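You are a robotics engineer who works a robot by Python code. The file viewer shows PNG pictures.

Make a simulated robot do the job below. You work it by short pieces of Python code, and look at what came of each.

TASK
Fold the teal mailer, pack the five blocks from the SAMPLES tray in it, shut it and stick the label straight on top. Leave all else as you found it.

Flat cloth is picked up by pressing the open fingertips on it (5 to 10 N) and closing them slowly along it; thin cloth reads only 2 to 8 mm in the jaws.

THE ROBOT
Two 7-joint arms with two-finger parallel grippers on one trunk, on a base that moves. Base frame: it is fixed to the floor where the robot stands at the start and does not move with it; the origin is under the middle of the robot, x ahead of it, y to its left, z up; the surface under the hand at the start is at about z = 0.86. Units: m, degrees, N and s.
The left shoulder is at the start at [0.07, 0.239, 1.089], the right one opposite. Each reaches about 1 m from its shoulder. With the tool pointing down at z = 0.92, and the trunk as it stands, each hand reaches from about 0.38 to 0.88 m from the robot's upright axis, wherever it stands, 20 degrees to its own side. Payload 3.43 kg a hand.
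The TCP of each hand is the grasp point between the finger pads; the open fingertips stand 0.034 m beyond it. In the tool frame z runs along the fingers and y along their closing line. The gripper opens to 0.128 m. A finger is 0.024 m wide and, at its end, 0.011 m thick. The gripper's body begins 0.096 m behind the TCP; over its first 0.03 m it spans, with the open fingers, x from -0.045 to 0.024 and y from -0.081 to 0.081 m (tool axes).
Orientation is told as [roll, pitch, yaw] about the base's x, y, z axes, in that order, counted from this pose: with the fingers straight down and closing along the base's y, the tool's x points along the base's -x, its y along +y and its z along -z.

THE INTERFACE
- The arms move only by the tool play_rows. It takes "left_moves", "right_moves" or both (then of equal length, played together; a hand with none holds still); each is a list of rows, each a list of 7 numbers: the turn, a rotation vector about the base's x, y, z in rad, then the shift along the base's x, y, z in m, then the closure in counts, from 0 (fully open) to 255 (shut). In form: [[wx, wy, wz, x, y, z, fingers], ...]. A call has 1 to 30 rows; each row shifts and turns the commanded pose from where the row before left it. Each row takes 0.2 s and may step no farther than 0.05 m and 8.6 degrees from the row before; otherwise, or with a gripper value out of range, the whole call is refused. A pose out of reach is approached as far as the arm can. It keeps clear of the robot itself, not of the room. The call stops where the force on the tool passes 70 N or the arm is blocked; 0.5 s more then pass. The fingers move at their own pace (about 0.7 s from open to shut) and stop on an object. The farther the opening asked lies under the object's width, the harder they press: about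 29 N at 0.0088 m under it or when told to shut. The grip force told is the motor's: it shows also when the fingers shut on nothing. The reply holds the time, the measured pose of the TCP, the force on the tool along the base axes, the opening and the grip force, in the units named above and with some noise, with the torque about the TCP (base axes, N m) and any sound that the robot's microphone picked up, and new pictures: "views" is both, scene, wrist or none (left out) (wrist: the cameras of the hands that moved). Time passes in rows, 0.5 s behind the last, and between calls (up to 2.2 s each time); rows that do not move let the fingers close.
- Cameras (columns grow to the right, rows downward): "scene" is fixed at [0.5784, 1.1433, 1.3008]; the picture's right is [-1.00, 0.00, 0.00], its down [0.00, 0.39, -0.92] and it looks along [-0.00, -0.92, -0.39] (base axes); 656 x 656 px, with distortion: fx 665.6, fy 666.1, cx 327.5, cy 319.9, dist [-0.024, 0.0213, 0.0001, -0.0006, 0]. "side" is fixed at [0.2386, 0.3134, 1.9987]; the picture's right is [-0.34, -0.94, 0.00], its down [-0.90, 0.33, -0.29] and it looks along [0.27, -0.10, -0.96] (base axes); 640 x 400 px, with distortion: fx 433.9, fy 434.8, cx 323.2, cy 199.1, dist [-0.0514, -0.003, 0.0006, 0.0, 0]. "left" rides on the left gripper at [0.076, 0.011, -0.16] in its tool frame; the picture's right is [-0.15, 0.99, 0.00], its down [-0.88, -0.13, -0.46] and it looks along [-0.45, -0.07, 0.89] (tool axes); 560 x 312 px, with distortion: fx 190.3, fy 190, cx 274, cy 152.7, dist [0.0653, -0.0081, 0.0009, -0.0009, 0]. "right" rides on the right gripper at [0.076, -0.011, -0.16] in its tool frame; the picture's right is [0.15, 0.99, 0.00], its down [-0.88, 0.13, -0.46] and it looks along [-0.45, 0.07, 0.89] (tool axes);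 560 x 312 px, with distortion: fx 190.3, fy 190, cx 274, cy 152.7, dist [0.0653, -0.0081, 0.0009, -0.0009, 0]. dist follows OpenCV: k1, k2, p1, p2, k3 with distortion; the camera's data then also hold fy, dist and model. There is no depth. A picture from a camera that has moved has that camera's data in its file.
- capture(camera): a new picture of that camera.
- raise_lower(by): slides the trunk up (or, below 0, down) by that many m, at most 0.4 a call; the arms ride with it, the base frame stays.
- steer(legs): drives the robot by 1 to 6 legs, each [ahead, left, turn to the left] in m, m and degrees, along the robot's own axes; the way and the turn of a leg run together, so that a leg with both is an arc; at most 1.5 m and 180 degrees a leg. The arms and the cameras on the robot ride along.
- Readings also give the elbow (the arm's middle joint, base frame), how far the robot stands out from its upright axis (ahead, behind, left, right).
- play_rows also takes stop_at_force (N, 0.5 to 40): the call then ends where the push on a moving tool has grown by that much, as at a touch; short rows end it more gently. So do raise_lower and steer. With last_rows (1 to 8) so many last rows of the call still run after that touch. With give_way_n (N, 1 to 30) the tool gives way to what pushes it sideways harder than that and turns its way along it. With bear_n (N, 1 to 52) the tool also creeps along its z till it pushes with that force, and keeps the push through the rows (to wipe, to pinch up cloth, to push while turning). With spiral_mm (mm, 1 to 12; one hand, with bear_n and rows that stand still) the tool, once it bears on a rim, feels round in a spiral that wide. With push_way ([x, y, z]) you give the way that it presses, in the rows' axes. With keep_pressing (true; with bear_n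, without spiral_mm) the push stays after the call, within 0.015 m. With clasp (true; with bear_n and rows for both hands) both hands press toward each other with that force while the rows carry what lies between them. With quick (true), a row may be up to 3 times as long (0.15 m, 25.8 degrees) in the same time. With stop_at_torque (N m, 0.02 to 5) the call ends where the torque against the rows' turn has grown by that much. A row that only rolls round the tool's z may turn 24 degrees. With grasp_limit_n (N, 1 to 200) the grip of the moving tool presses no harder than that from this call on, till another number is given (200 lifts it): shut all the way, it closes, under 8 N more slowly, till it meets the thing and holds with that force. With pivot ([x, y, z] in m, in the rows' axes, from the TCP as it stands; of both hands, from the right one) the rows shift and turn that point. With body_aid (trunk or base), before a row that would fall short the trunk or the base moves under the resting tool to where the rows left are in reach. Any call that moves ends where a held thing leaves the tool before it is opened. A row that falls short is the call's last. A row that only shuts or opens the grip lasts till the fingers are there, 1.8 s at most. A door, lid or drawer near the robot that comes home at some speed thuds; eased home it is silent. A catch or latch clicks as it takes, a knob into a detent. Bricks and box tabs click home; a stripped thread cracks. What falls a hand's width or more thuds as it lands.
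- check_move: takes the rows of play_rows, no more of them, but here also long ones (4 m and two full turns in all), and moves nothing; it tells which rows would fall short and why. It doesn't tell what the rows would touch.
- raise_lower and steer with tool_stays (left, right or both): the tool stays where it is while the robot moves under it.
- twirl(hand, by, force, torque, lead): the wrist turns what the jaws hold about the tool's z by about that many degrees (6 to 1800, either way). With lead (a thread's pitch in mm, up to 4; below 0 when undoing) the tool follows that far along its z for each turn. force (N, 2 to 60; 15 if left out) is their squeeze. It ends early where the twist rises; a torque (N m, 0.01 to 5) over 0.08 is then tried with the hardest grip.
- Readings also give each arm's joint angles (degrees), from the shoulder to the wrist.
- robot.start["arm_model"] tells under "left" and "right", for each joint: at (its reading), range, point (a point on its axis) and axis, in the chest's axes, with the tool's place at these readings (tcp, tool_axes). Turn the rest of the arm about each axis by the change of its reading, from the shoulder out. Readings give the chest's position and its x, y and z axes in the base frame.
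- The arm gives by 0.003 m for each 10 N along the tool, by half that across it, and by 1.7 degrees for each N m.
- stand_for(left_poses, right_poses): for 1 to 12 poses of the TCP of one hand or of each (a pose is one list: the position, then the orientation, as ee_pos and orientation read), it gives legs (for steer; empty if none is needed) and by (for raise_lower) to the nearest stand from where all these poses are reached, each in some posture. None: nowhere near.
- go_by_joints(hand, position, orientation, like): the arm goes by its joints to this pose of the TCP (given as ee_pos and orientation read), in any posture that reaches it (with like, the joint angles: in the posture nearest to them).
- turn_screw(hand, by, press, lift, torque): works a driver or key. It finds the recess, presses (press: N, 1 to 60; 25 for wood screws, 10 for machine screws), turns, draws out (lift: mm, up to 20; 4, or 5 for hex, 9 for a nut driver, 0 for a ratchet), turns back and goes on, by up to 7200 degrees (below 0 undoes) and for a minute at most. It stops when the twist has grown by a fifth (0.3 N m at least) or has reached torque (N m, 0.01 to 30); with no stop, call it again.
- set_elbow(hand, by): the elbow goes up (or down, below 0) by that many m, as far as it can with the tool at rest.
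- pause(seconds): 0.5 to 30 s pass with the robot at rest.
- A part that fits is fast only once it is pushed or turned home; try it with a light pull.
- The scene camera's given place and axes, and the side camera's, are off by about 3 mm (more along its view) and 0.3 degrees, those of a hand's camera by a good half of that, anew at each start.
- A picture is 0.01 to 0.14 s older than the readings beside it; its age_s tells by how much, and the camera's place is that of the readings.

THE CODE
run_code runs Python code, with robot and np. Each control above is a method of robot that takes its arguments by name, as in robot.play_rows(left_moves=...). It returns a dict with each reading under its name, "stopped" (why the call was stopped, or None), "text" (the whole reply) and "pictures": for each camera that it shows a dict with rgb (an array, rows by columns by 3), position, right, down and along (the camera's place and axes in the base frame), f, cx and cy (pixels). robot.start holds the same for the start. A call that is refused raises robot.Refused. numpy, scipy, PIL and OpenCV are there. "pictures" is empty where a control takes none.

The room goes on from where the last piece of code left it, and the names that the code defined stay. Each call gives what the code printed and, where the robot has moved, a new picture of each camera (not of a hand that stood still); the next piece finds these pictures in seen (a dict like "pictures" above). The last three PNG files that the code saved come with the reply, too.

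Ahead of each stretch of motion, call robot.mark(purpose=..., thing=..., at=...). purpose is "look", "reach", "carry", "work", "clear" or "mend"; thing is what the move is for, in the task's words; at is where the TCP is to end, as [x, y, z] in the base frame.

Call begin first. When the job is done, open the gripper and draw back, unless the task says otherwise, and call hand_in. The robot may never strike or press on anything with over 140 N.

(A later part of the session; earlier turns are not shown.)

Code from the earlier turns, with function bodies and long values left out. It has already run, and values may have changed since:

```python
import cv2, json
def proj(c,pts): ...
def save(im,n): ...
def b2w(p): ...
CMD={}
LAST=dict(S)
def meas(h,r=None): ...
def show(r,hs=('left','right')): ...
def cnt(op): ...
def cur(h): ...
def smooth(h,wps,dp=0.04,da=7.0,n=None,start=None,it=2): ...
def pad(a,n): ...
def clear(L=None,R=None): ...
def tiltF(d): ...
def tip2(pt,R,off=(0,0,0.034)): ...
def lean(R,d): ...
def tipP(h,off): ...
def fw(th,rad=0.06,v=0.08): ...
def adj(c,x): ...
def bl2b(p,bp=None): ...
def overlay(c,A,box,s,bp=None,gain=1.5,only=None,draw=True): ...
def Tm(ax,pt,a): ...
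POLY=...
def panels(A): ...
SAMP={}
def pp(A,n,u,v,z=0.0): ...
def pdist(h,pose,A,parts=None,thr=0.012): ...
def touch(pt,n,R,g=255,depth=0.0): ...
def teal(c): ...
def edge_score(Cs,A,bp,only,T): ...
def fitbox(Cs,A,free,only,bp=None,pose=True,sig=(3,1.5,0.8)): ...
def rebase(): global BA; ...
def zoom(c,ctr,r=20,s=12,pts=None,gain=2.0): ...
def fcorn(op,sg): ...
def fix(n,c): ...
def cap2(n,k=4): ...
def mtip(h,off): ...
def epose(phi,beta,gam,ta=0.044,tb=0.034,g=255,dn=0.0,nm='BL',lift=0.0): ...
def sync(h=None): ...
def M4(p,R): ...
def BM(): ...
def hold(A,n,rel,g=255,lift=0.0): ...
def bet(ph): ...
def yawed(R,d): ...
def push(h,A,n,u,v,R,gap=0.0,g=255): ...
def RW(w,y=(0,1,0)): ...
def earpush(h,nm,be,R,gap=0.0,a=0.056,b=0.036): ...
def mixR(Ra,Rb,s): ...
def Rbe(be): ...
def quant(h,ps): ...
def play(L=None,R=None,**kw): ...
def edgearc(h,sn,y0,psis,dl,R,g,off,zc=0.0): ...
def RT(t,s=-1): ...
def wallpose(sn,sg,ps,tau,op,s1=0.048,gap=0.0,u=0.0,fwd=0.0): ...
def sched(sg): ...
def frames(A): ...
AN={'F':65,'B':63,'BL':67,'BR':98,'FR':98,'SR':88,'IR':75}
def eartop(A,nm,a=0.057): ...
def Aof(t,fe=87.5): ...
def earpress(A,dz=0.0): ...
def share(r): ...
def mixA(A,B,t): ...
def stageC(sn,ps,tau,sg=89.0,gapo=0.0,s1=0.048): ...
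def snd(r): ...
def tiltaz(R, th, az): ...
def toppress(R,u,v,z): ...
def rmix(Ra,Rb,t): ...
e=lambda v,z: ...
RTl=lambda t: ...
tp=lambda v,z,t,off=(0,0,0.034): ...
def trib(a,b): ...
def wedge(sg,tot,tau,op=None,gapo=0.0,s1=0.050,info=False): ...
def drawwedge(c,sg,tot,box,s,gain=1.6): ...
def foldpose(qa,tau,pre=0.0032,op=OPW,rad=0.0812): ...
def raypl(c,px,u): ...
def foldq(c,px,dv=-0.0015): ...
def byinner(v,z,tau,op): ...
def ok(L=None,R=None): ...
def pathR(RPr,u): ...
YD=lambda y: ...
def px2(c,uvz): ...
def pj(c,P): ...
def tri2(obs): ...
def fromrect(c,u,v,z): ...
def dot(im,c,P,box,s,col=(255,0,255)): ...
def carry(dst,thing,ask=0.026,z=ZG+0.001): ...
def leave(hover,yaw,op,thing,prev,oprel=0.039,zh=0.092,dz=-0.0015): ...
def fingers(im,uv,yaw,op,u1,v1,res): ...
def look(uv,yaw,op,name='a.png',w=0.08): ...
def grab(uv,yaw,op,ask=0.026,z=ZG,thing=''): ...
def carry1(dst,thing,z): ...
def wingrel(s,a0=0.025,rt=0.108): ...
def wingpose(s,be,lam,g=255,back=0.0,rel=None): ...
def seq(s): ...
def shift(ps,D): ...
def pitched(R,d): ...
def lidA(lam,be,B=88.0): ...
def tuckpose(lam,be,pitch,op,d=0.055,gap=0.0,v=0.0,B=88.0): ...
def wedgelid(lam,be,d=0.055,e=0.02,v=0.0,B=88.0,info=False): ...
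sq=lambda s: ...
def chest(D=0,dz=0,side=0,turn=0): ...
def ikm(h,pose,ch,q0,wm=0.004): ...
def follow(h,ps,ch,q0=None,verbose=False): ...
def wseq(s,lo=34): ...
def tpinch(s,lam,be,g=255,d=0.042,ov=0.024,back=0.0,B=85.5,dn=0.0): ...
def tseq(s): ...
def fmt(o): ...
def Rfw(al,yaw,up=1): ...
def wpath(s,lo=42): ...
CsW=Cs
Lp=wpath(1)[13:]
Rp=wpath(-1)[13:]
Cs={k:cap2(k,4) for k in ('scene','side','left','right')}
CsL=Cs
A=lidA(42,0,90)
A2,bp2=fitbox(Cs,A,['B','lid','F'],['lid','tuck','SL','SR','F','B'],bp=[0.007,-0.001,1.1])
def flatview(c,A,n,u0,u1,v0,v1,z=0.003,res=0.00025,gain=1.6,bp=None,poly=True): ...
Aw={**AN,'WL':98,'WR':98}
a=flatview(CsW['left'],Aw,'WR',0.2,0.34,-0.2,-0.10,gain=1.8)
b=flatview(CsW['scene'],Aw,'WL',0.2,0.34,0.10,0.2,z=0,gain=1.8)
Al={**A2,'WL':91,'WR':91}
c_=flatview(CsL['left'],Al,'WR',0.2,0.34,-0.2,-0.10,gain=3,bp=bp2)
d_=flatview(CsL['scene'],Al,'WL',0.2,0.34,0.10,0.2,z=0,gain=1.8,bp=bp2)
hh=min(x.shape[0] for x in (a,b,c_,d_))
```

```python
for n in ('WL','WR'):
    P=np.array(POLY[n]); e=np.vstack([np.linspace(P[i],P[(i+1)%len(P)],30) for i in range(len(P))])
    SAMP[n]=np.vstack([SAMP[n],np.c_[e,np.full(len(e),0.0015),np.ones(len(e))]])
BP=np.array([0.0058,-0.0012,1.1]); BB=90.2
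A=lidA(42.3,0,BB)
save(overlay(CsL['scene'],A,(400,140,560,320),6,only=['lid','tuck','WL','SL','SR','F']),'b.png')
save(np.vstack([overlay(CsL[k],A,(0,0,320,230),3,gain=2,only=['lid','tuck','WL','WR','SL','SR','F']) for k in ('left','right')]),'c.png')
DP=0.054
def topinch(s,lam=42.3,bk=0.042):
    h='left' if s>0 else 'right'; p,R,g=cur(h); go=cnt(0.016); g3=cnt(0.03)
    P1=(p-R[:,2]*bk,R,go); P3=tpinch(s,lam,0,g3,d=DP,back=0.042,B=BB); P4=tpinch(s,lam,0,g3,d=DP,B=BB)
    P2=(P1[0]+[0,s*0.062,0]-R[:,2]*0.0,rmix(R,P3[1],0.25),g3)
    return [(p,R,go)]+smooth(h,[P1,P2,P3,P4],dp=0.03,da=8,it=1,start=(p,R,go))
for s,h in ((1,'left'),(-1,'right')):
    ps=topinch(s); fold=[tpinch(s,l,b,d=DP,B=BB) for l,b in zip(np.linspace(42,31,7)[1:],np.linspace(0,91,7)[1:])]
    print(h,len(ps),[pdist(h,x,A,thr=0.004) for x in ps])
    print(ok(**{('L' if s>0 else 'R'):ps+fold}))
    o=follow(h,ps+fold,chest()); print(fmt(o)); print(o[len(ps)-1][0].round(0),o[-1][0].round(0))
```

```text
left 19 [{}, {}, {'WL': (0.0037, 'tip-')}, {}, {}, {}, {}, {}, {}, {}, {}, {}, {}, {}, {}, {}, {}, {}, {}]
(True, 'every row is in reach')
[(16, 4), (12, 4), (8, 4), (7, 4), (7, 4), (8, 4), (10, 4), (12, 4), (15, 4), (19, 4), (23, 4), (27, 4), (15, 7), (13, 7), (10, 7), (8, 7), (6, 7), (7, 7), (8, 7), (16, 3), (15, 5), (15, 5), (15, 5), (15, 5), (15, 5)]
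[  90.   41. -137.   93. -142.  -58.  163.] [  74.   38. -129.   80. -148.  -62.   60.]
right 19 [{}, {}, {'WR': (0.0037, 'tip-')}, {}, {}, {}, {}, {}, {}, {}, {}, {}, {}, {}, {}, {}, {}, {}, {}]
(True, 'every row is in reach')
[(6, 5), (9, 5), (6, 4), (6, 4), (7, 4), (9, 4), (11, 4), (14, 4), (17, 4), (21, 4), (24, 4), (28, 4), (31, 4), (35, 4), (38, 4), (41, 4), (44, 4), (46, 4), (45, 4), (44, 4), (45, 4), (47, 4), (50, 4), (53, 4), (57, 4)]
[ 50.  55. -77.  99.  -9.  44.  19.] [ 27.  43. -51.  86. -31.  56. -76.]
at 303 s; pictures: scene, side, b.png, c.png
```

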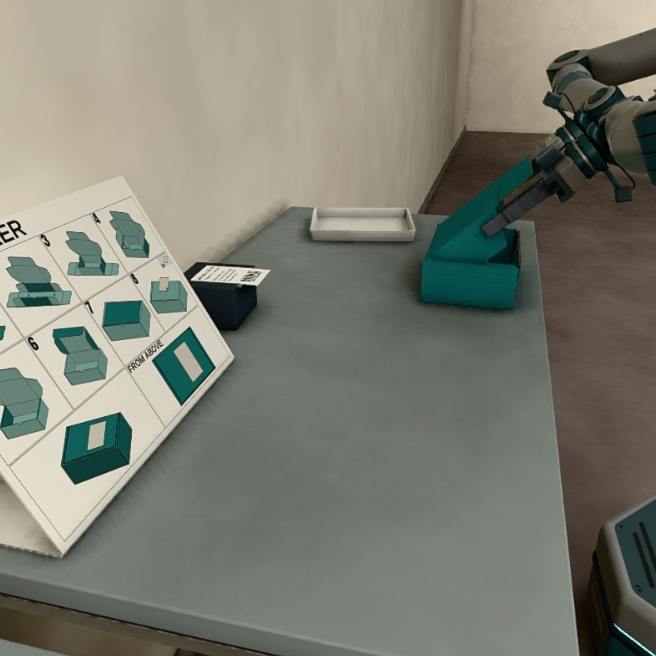

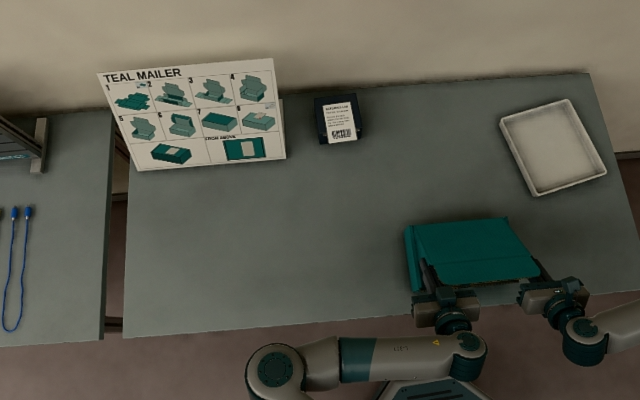

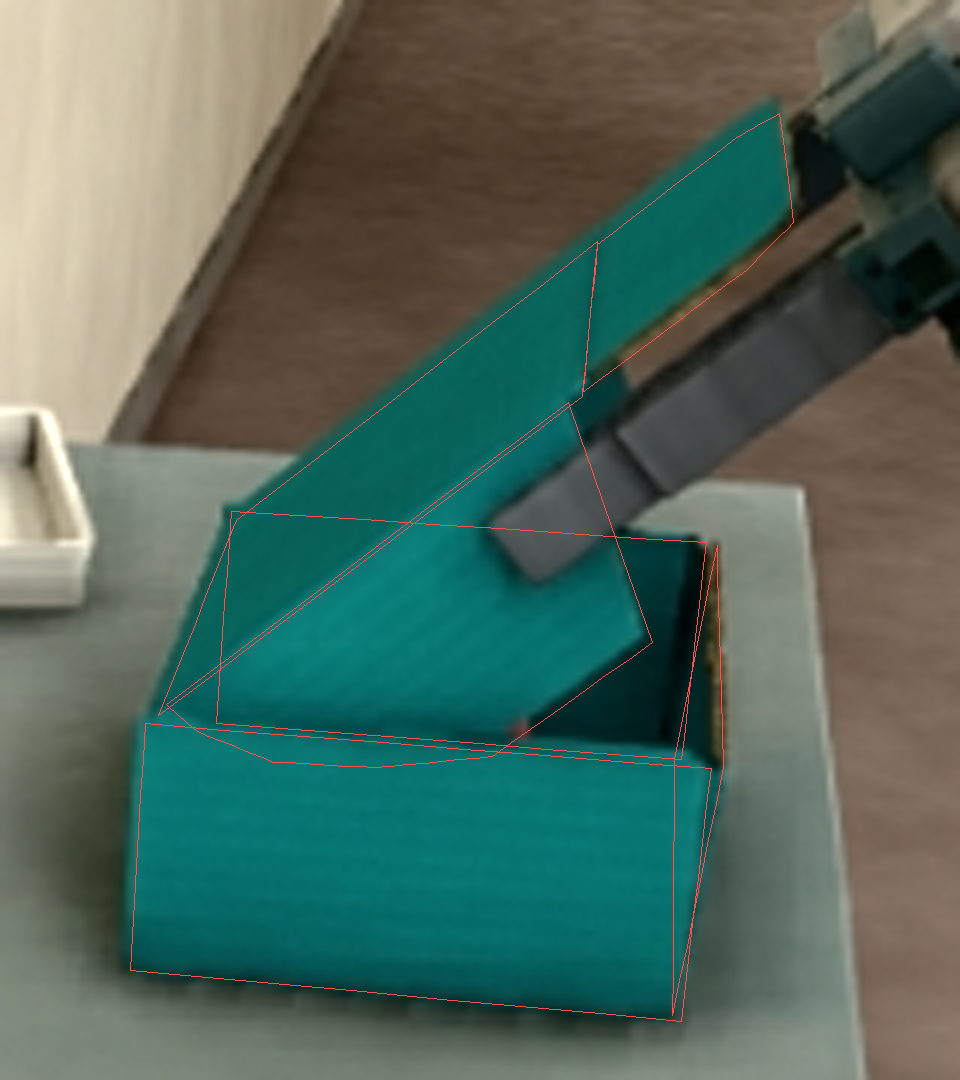

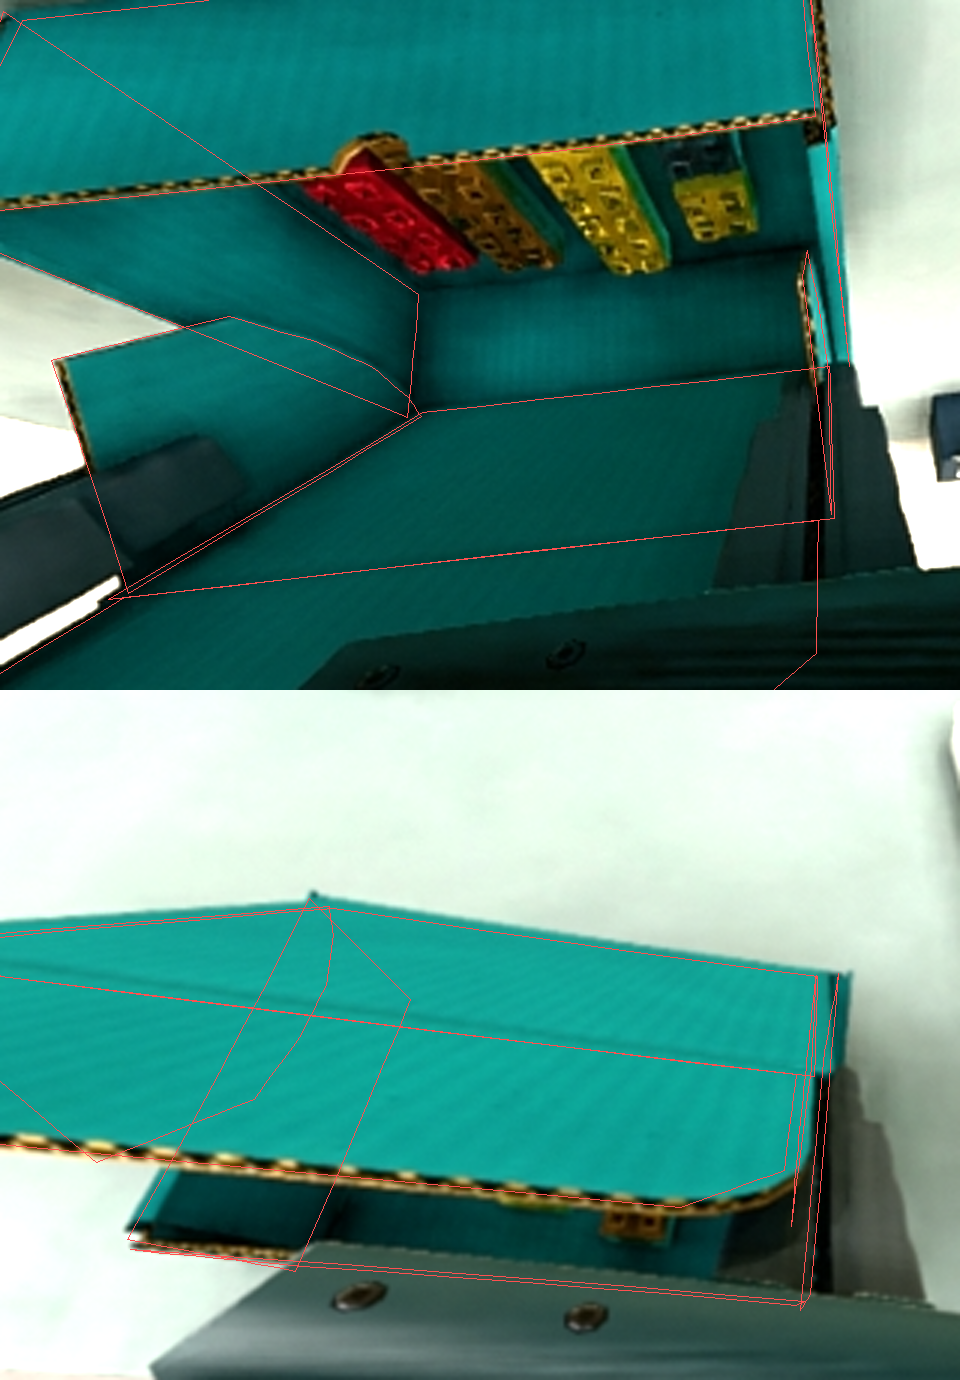

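```python
BP=np.array([0.0066,-0.0014,1.1]); BB=89.6
A=lidA(42.4,0,BB)
sync('right')
ps=topinch(-1,lam=42.4,bk=0.045)
print([pdist('right',x,A,thr=0.005) for x in ps]); clear(None,ps); print(ok(R=ps))
robot.mark(purpose='reach',thing="the lid's tuck flap",at=[float(x) for x in b2w(ps[-1][0])])
r=play(R=ps); show(r,['left'])
Cs={k:cap2(k,4) for k in ('scene','side','left','right')}
save(np.vstack([overlay(Cs[k],A,(0,0,560,312),2,only=['lid','tuck','WL','WR','SL','SR','F']) for k in ('left','right')]),'a.png')
save(overlay(Cs['scene'],A,(400,140,560,320),6,only=['lid','tuck','WL','SL','SR','F']),'b.png')
```

```text
[{}, {}, {}, {}, {}, {}, {}, {}, {}, {}, {}, {}, {}, {}, {}, {}, {}, {}, {}]
hand-hand (0.0663, 'body') row 0 lowest body {'left': np.float64(0.185), 'right': np.float64(0.143)}
(True, 'every row is in reach')
t 308.8 stopped: None
  right p [-0.0623 -0.1238  0.2169] z [-0.015  1.    -0.01 ] y [-0.672 -0.018 -0.741] dmm [ 1.5 -2.  -1.7] F [ 0.5 -0.1  0.9] M [-0.04  0.03  0.02] op 0.0301 gf 0.1 q [ 43  54 -65 100 -20  45  29]
   ["right joints allow a turn about the tool's z of: [200.0, -240.0]"]
t 308.8 stopped: None
  left p [-0.04    0.1105  0.1582] z [ 0.742  0.018 -0.67 ] y [-0.034  0.999 -0.011] dmm [-1.4 -1.4  2.7] F [0.4 1.7 0.2] M [0.06 0.14 0.03] op 0.002 gf 15.4 q [ 69  33 -96 128  17 -91  96]
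   ["right joints allow a turn about the tool's z of: [200.0, -240.0]"]
at 309 s; pictures: scene, right, side, a.png, b.png
```

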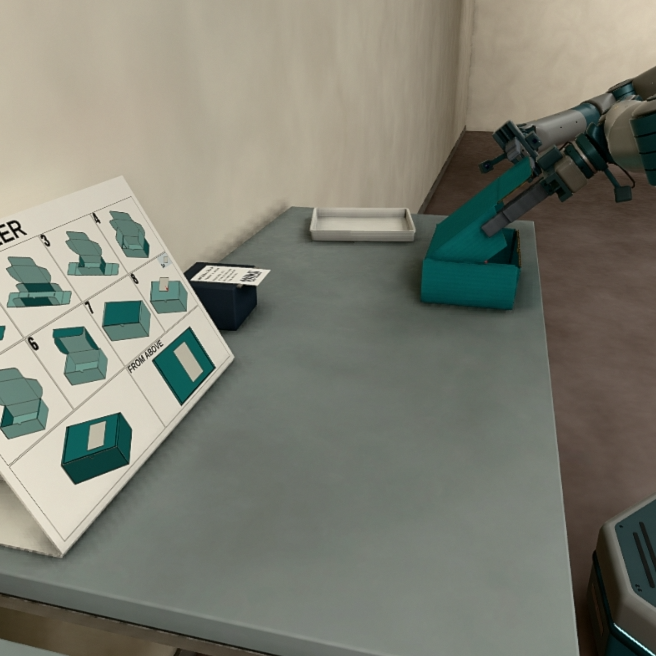

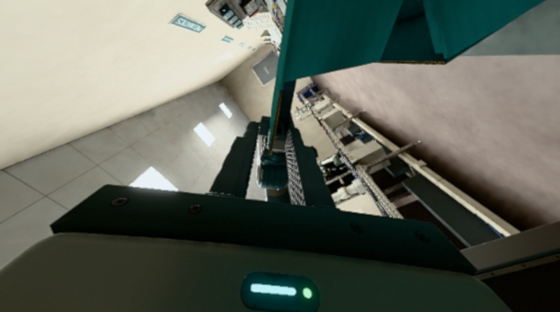

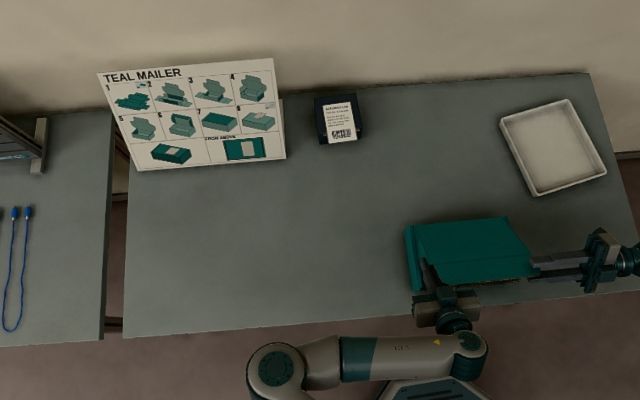

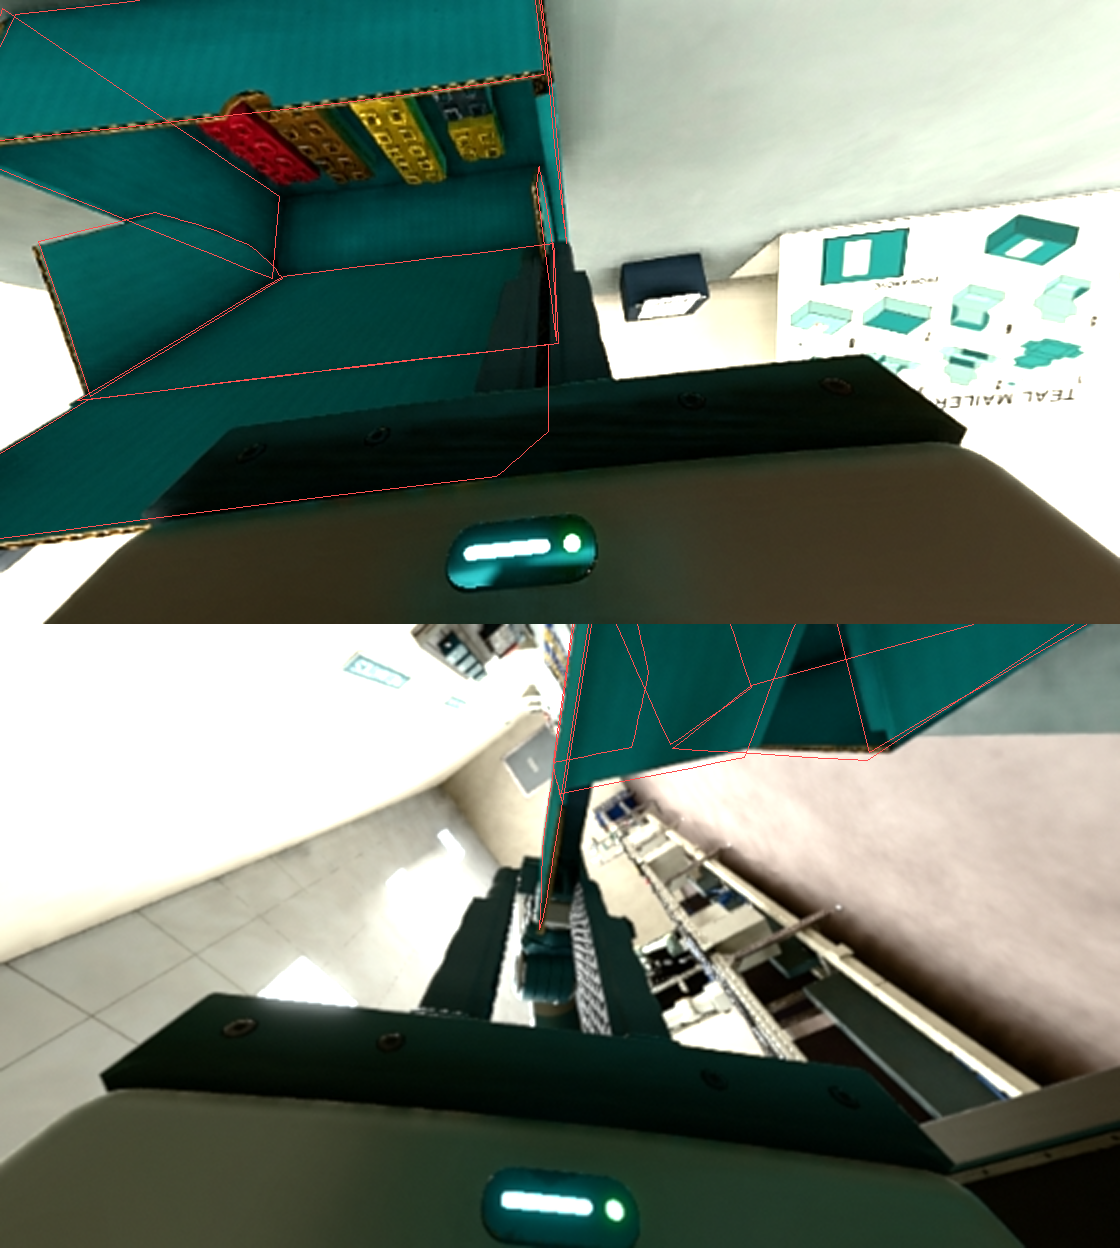

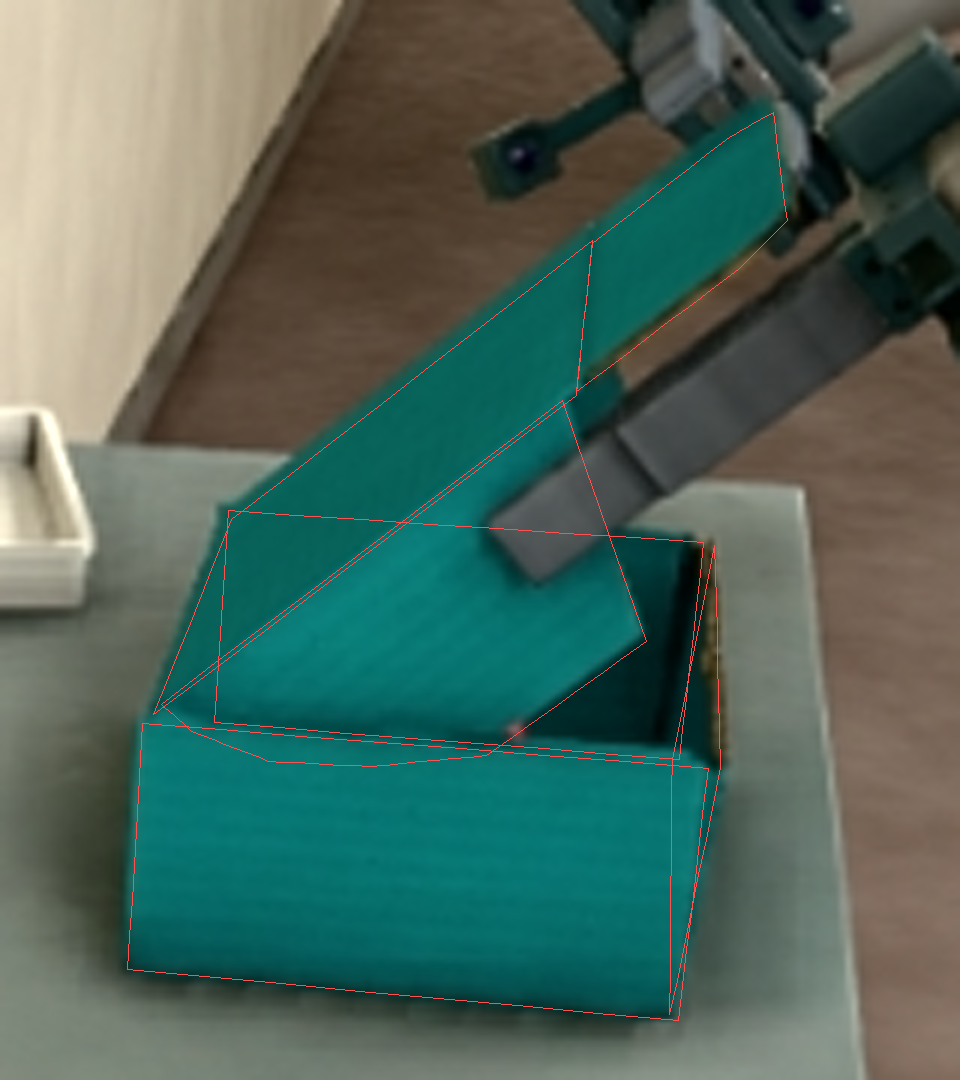

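```python
CsP=Cs
save(np.hstack([overlay(Cs['right'],A,(240,30,330,170),7,gain=3,draw=False),overlay(Cs['right'],A,(240,30,330,170),7,gain=3,only=['lid','tuck','WR'])]),'a.png')
a=flatview(Cs['right'],{**A,'WR':88},'WR',0.24,0.40,-0.2,-0.09,z=0,gain=2.5)
b=flatview(Cs['right'],A,'SR',-0.10,0.06,-0.23,-0.12,z=0,gain=2.5)
save(np.vstack([a,b[:,:a.shape[1]]]),'b.png')
save(overlay(Cs['side'],A,(390,200,590,320),6,gain=2,only=['lid','tuck','SL','SR','F']),'c.png')
```

```text
Traceback (most recent call last):
  File "code154", line 6, in <module>
    save(np.vstack([a,b[:,:a.shape[1]]]),'b.png')
         ~~~~~~~~~^^^^^^^^^^^^^^^^^^^^^^
ValueError: all the input array dimensions except for the concatenation axis must match exactly, but along dimension 1, the array at index 0 has size 641 and the array at index 1 has size 640
at 309 s; pictures: a.png
```

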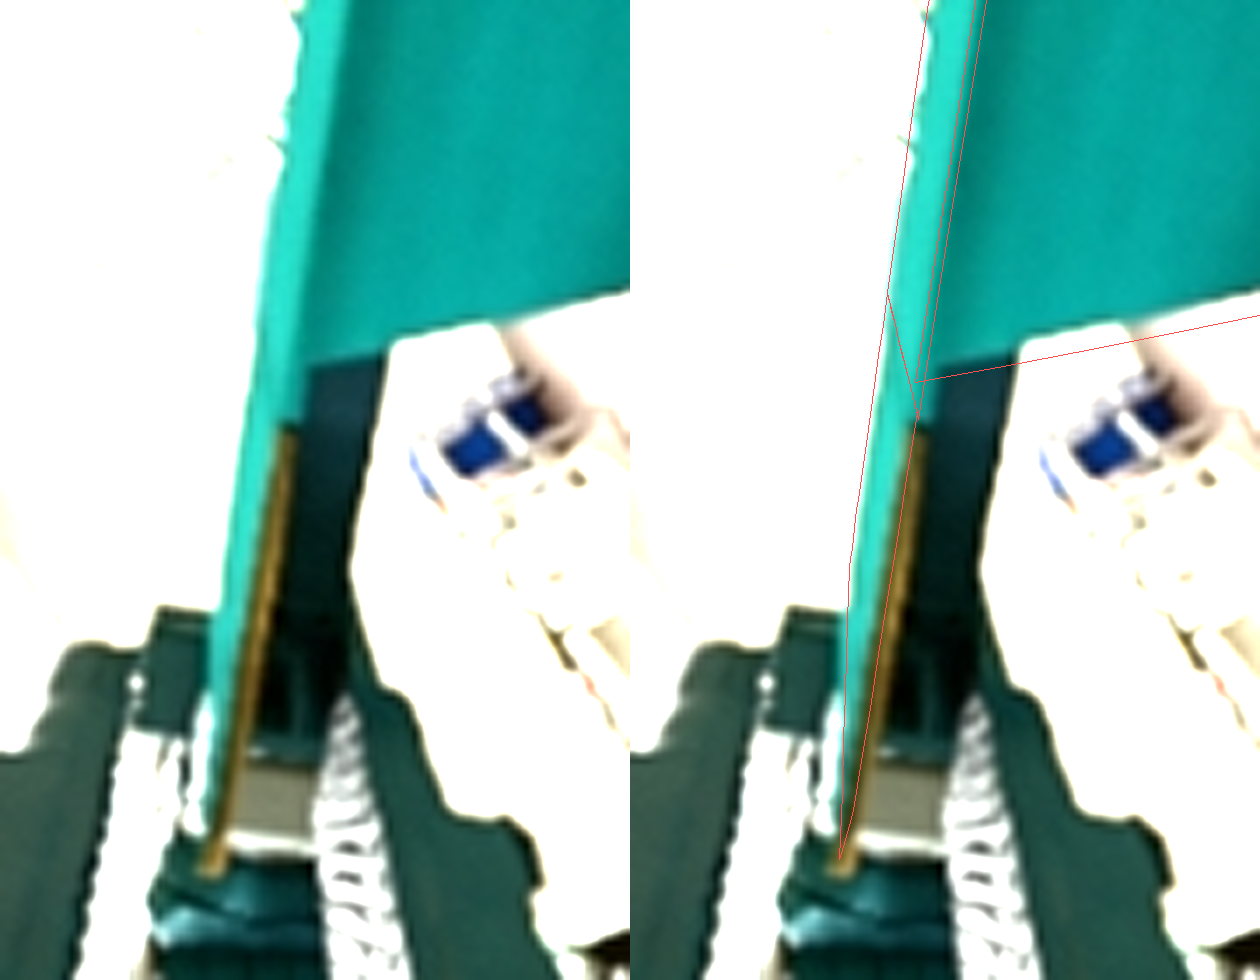

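```python
POLY['WL']=[(0.16,0.114),(0.162,0.126),(0.174,0.147),(0.196,0.166),(0.225,0.184),(0.2795,0.184),(0.303,0.114)]
POLY['WR']=[(u,-v) for u,v in POLY['WL']]
CMD['right']=meas('right'); sync('left')
def relto(h,A,n):
    p,R,_=cur(h); return np.linalg.inv(BM()@frames(A)[n])@M4(p,R)
print(relto('right',A,'tuck').round(4))
DP=0.0518; OV=0.022
def wedge2(lam,be,op,pitch,v=0.012,gap=0.0,info=False,B=None):
    """front finger's inner corner on the flap's outer face, rear finger's on the lid"""
    A=lidA(lam,be,BB if B is None else B); R=pitched(YD(-90),pitch)
    p1,n1=pp(A,'tuck',0.3085,v); p2,n2=pp(A,'lid',0.3085,v); y=R[:,1]
    M=np.array([n1,n2,np.cross(n1,n2)]); rhs=np.array([n1@p1-gap+n1@y*op/2,n2@p2-gap-n2@y*op/2,M[2]@p1])
    c=np.linalg.solve(M,rhs); f=c-y*op/2; b=c+y*op/2
    if info: print((lam,be),'d',round(np.linalg.norm(f-p1),4),'e',round(np.linalg.norm(b-p2),4),'front',f.round(4),'tip',pp(A,'tuck',0.379,v)[0].round(4))
    return (c-0.034*R[:,2],R,cnt(op))
for lb in ((29,92),(28,98),(26,102),(23,104),(20,104)): wedge2(*lb,0.06,26,info=True)
print('front wall inner top',pp(lidA(29,92,BB),'F',-0.156,0.012,0.003)[0])
LF,BF=29.0,92.0
W0=wedge2(LF,BF,0.06,26); Wh=(W0[0]-W0[1][:,2]*0.035,W0[1],cnt(0.075))
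p,R,g=cur('left'); go=cnt(0.016)
P1=(p-R[:,2]*0.046,R,go); P2=(P1[0]+[0,0.045,0.0],rmix(R,Wh[1],0.08),go); P3=(np.array([-0.085,0.15,0.205]),rmix(R,Wh[1],0.5),cnt(0.04)); P4=(Wh[0]+[0,0.04,0.035],rmix(R,Wh[1],0.92),cnt(0.075))
Lp=[(p,R,go)]+smooth('left',[P1,P2,P3,P4,Wh],dp=0.032,da=7.5,it=1,start=(p,R,go))
n0=4; nf=14
st=[(42.4,0.0)]*n0+[(42.4+(LF-42.4)*(i/nf)**1.0,BF*i/nf) for i in range(1,nf+1)]
Rp=[tpinch(-1,l,b,d=DP,ov=OV,B=BB) for l,b in st]
n=max(len(Lp),len(Rp)); print(len(Lp),len(Rp)); Lp=pad(Lp,n); Rp=pad(Rp,n); st=pad(st,n)
for a,b,s_ in zip(Lp,Rp,st): print(np.round(s_),a[0].round(3),pdist('left',a,lidA(*s_,BB),thr=0.012),{k:v for k,v in pdist('right',b,lidA(*s_,BB),thr=0.012).items() if k!='tuck'})
clear(Lp,Rp); print(ok(Lp,Rp))
```

```text
[[-0.9999 -0.0034 -0.0103  0.3603]
 [-0.0103 -0.0046  0.9999 -0.121 ]
 [-0.0034  1.      0.0046  0.0018]
 [ 0.      0.      0.      1.    ]]
(29, 92) d 0.0471 e 0.0341 front [-0.0706  0.0091  0.1119] tip [-0.0812  0.0089  0.091 ]
(28, 98) d 0.0467 e 0.0398 front [-0.0666  0.0092  0.1074] tip [-0.0747  0.009   0.085 ]
(26, 102) d 0.0459 e 0.0445 front [-0.0642  0.0092  0.1018] tip [-0.0701  0.0091  0.0779]
(23, 104) d 0.0441 e 0.0481 front [-0.0633  0.0093  0.0953] tip [-0.0675  0.0092  0.0693]
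(20, 104) d 0.0419 e 0.0499 front [-0.0638  0.0093  0.0897] tip [-0.0667  0.0092  0.0613]
front wall inner top [-0.07765931  0.00898435  0.07884109]
16 18
[42.  0.] [-0.04   0.111  0.158] {'lid': (0.011, 'fin-'), 'tuck': (0.0108, 'fin-'), 'WL': (0.0046, 'tip+')} {}
[42.  0.] [-0.063  0.11   0.179] {'lid': (0.0118, 'tip-'), 'tuck': (0.0109, 'fin-'), 'WL': (0.0051, 'tip+')} {}
[42.  0.] [-0.074  0.131  0.189] {'WL': (0.0108, 'tip-')} {}
[42.  0.] [-0.075  0.154  0.19 ] {} {}
[41.  7.] [-0.077  0.153  0.193] {} {}
[40. 13.] [-0.079  0.153  0.196] {} {}
[40. 20.] [-0.081  0.152  0.199] {} {}
[39. 26.] [-0.083  0.151  0.202] {'tuck': (0.0119, 'tip-')} {}
[38. 33.] [-0.084  0.148  0.205] {'tuck': (0.0079, 'tip-')} {}
[37. 39.] [-0.083  0.132  0.208] {'tuck': (-0.002, 'tip-')} {}
[36. 46.] [-0.081  0.113  0.211] {'tuck': (0.0028, 'tip-')} {}
[35. 53.] [-0.079  0.094  0.214] {} {}
[34. 59.] [-0.077  0.075  0.218] {} {}
[33. 66.] [-0.075  0.056  0.22 ] {} {}
[32. 72.] [-0.074  0.032  0.207] {} {}
[31. 79.] [-0.074  0.009  0.187] {} {}
[30. 85.] [-0.074  0.009  0.187] {} {'WR': (0.0084, 'tip+')}
[29. 92.] [-0.074  0.009  0.187] {} {'FR': (0.0115, 'fin+'), 'WR': (0.0036, 'tip+'), 'SR': (0.0081, 'fin+'), 'IR': (0.0108, 'tip+')}
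hand-hand (0.088, 'tip-') row 15 lowest body {'left': np.float64(0.188), 'right': np.float64(0.03)}
(True, 'every row is in reach')
at 309 s; pictures: scene, side
```

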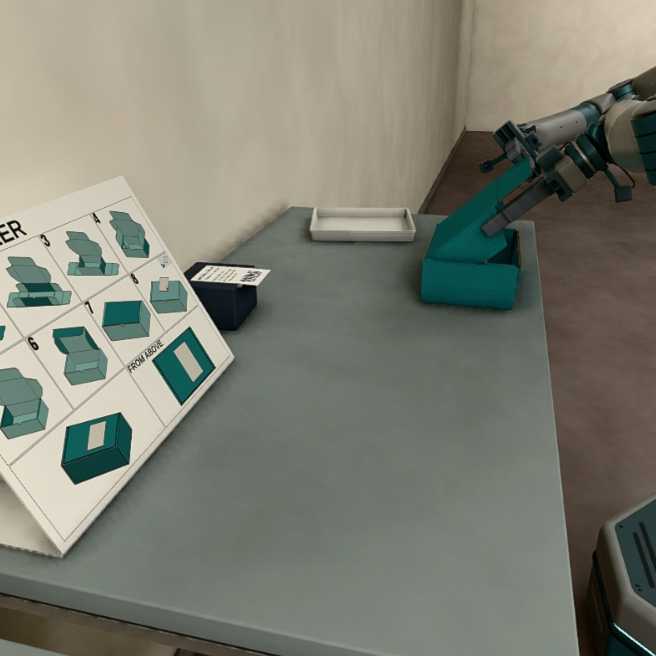

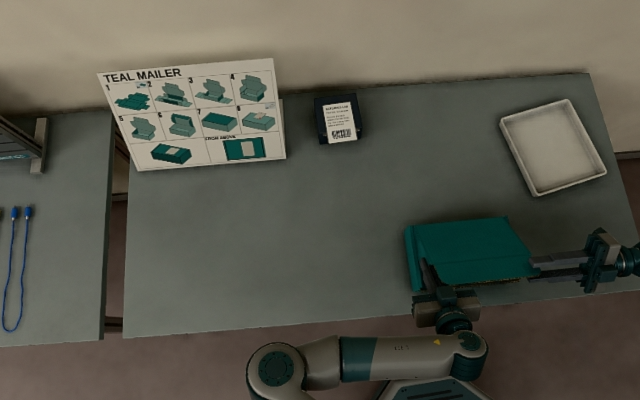

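```python
P2=(P1[0]+[0,0.052,0.004],rmix(R,Wh[1],0.08),go); P3=(np.array([-0.085,0.175,0.235]),rmix(R,Wh[1],0.5),cnt(0.04)); P4=(Wh[0]+[0,0.05,0.045],rmix(R,Wh[1],0.92),cnt(0.075))
Lp=[(p,R,go)]+smooth('left',[P1,P2,P3,P4,Wh],dp=0.03,da=7.5,it=1,n=17,start=(p,R,go))
Rp=[tpinch(-1,l,b,d=DP,ov=OV,B=BB) for l,b in st]
n=max(len(Lp),len(Rp)); Lp=pad(Lp,n); Rp=pad(Rp,n); st=pad(st,n)
ds=[pdist('left',a,lidA(*s_,BB),thr=0.012) for a,s_ in zip(Lp,st)]; print(ds)
good=all(min([v[0] for v in d.values()]+[1])>0.008 for d in ds[3:]) and ok(Lp,Rp)[0]
print(good)
if good:
    robot.mark(purpose='reach',thing="the lid's tuck flap",at=[float(x) for x in b2w(Rp[0][0])])
    c0=cur('right'); r=play(R=[(c0[0],c0[1],255)],grasp_limit_n=20)
    if r['right_opening']<0.006 and not r['stopped']:
        robot.mark(purpose='work',thing="fold the lid's tuck flap down",at=[float(x) for x in b2w(Rp[-1][0])])
        r=play(L=Lp,R=Rp)
    Cs={k:cap2(k,4) for k in ('scene','side','left','right')}
    A=lidA(LF,BF,BB)
    save(np.vstack([overlay(Cs[k],A,(0,0,560,312),2,only=['lid','tuck','WL','WR','SL','SR','F']) for k in ('left','right')]),'a.png')
    save(overlay(Cs['scene'],A,(400,140,560,320),6,only=['lid','tuck','WL','SL','SR','F']),'b.png')
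```

```text
[{'lid': (0.011, 'fin-'), 'tuck': (0.0108, 'fin-'), 'WL': (0.0046, 'tip+')}, {'lid': (0.0118, 'tip-'), 'tuck': (0.0109, 'fin-'), 'WL': (0.0047, 'tip+')}, {'tuck': (0.0107, 'fin-'), 'WL': (0.0109, 'tip-')}, {}, {}, {}, {}, {}, {}, {}, {}, {}, {}, {}, {}, {}, {}, {}]
True
t 309.9 stopped: None
  right p [-0.0623 -0.1237  0.2169] z [-0.014  1.    -0.008] y [-0.673 -0.015 -0.74 ] dmm [-0.   0.1  0. ] F [-0.1  0.5  0.8] M [ 0.08 -0.06 -0.05] op 0.0019 gf 27.3 q [ 42  54 -64 100 -20  45  29]
   ["right joints allow a turn about the tool's z of: [200.0, -240.0]"]
t 314.0 stopped: None
  left p [-0.0759  0.0084  0.1879] z [ 0.438  0.013 -0.899] y [0.899 0.019 0.438] dmm [-2.  -0.7  0.9] F [-1.1  3.1  2.7] M [ 0.01 -0.14  0.14] op 0.0754 gf 0.4 q [  94   15 -110  121   58  -79   19]
  right p [-0.068  -0.1243  0.1067] z [-0.011  1.    -0.009] y [ 0.886  0.006 -0.463] dmm [ 0.8 -0.4 -0.3] F [ 2.1 -2.2 -1.1] M [-0.28  0.42 -0.25] op 0.0026 gf 19.4 q [ 21  40 -39  87 -42  60 -71]
   ["left joints allow a turn about the tool's z of: [220.0, -180.0]", "right joints allow a turn about the tool's z of: [310.0, -110.0]", 'heard: thud, thud']
at 315 s; pictures: scene, right, left, side, a.png, b.png
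```

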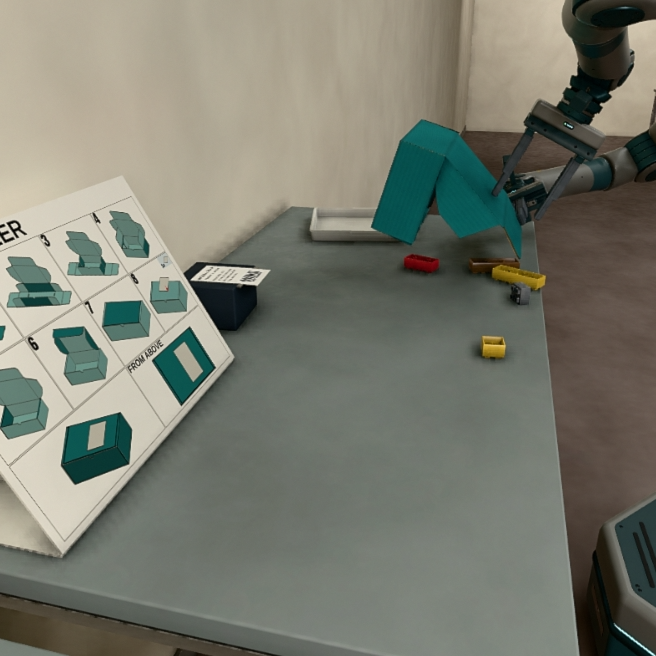

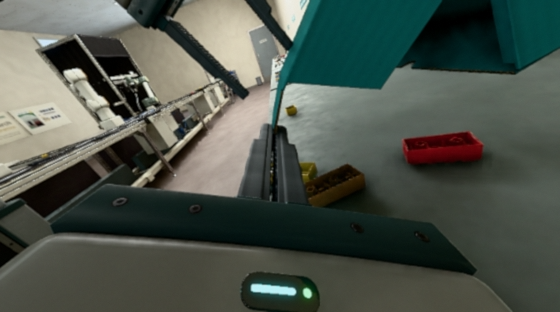

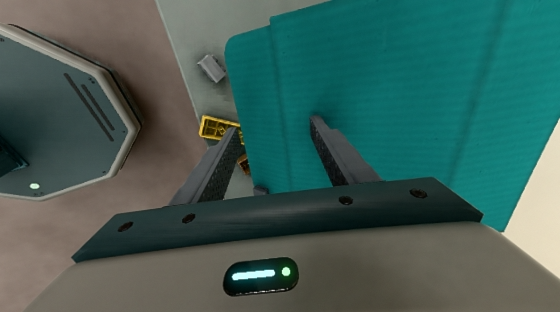

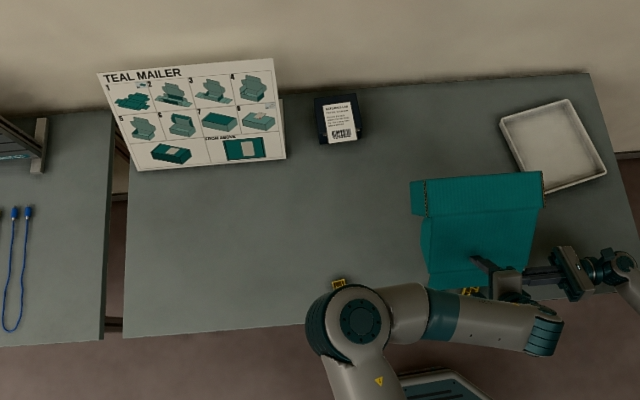

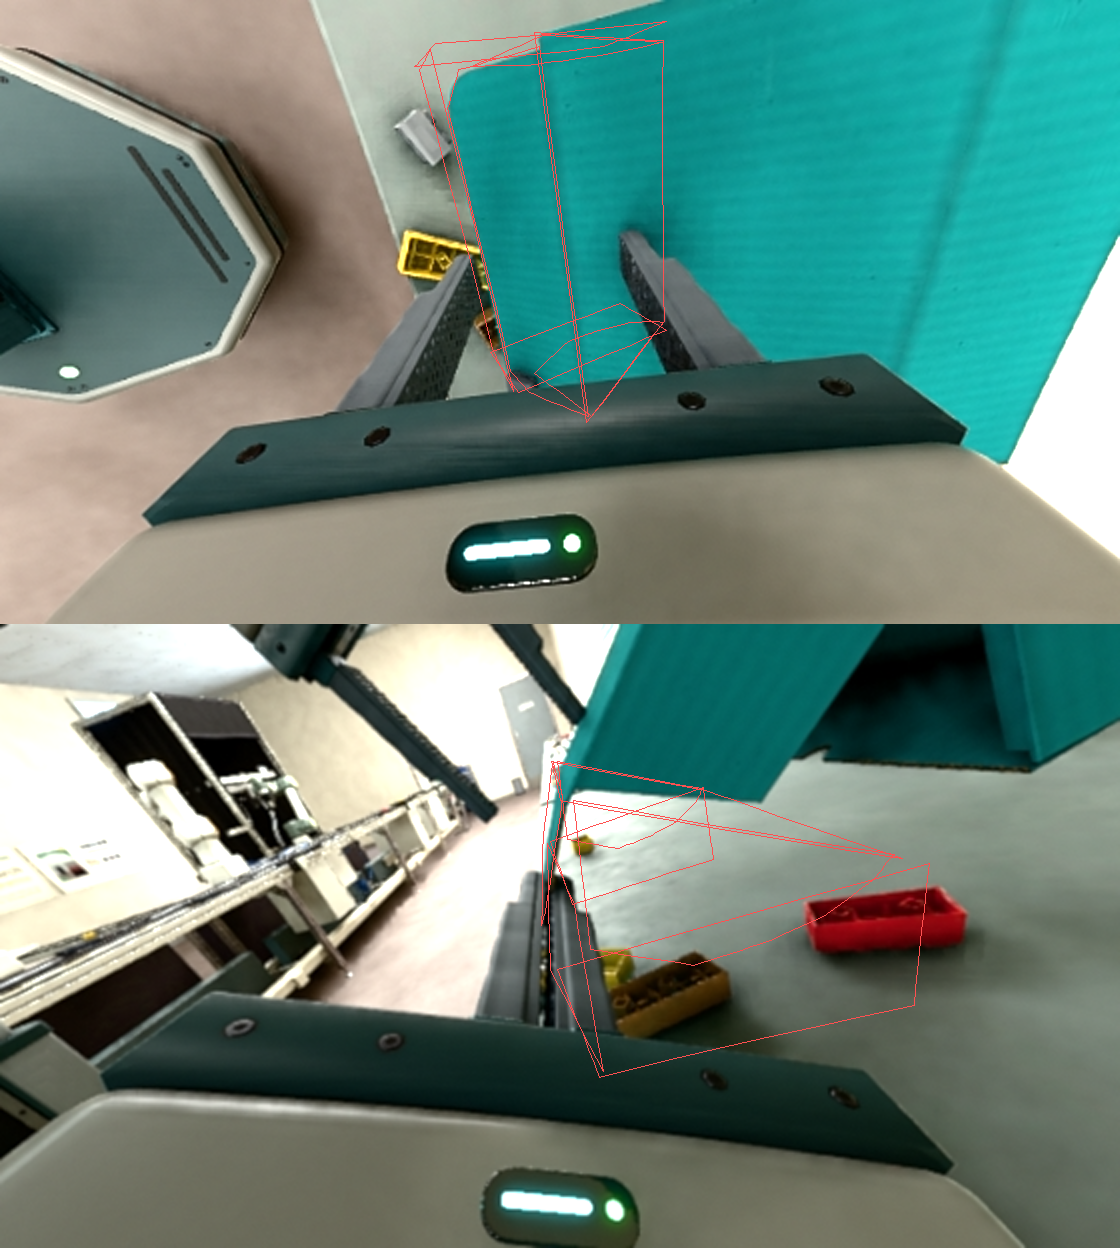

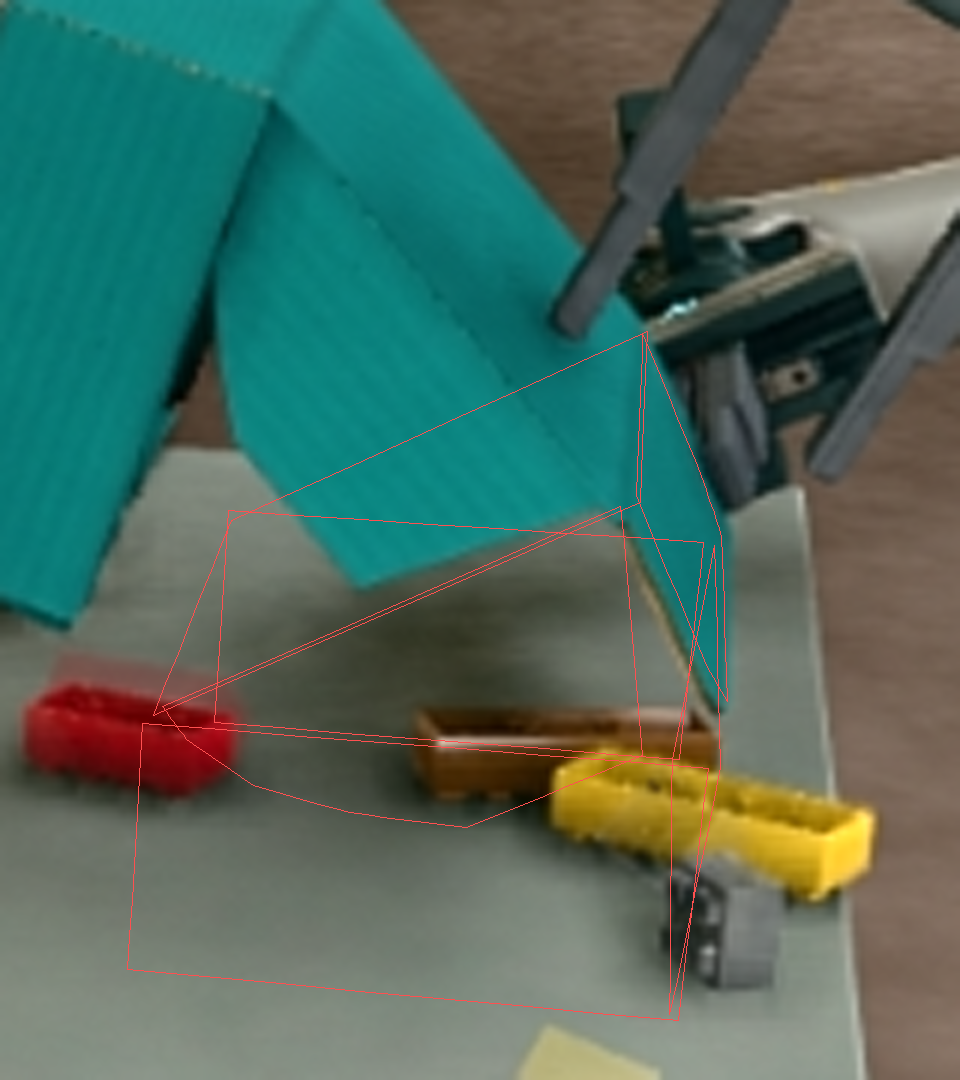

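```python
Cs={k:cap2(k,5) for k in ('scene','side','left','right')}; CsM=Cs
save(overlay(Cs['scene'],A,(350,90,610,380),4,gain=1.4,draw=False),'a.png')
save(np.vstack([overlay(Cs[k],A,(0,0,560,312),2,gain=1.4,draw=False) for k in ('left','right')]),'b.png')
save(overlay(Cs['side'],A,(300,130,640,350),4,gain=1.8,draw=False),'c.png')
print(LAST['text'])
```

```text
clock: 314.0
left_ee_pos: [0.2157, -0.0422, 1.0479]
left_orientation: [26.0, 0.2, -104.6]
left_ft_force: [-0.2, 3.3, 2.7]
left_moment: [-0.03, -0.14, 0.14]
left_opening: 0.0754
left_grasp_force: 0.4
left_joint angles: [94.2, 15.3, -109.8, 120.8, 57.9, -79.4, 19.4]
left_elbow: [0.2284, 0.2849, 1.37]
right_ee_pos: [0.1869, -0.1719, 0.9667]
right_orientation: [-88.9, 62.4, 165.7]
right_ft_force: [1.4, -2.7, -1.1]
right_moment: [-0.15, 0.48, -0.25]
right_opening: 0.0026
right_grasp_force: 19.4
right_joint angles: [21.2, 39.5, -39.0, 86.8, -42.2, 59.7, -71.1]
right_elbow: [-0.2047, -0.4629, 1.0402]
left joints allow a turn about the tool's z of: [220.0, -180.0]
right joints allow a turn about the tool's z of: [310.0, -110.0]
trunk travel left (down, up): [-0.831, 0.109]
robot x, y, heading: [-0.316, 0.066, -11.9]
stands out: [0.604, 0.299, 0.398, 0.585]
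chest position: [-0.3129, 0.0661, 1.349]
chest axes: [[0.9791, -0.2032, -0.0038], [0.2033, 0.9791, 0.0012], [0.0034, -0.0019, 1.0]]
heard: thud, thud
at 315 s; pictures: a.png, b.png, c.png
```

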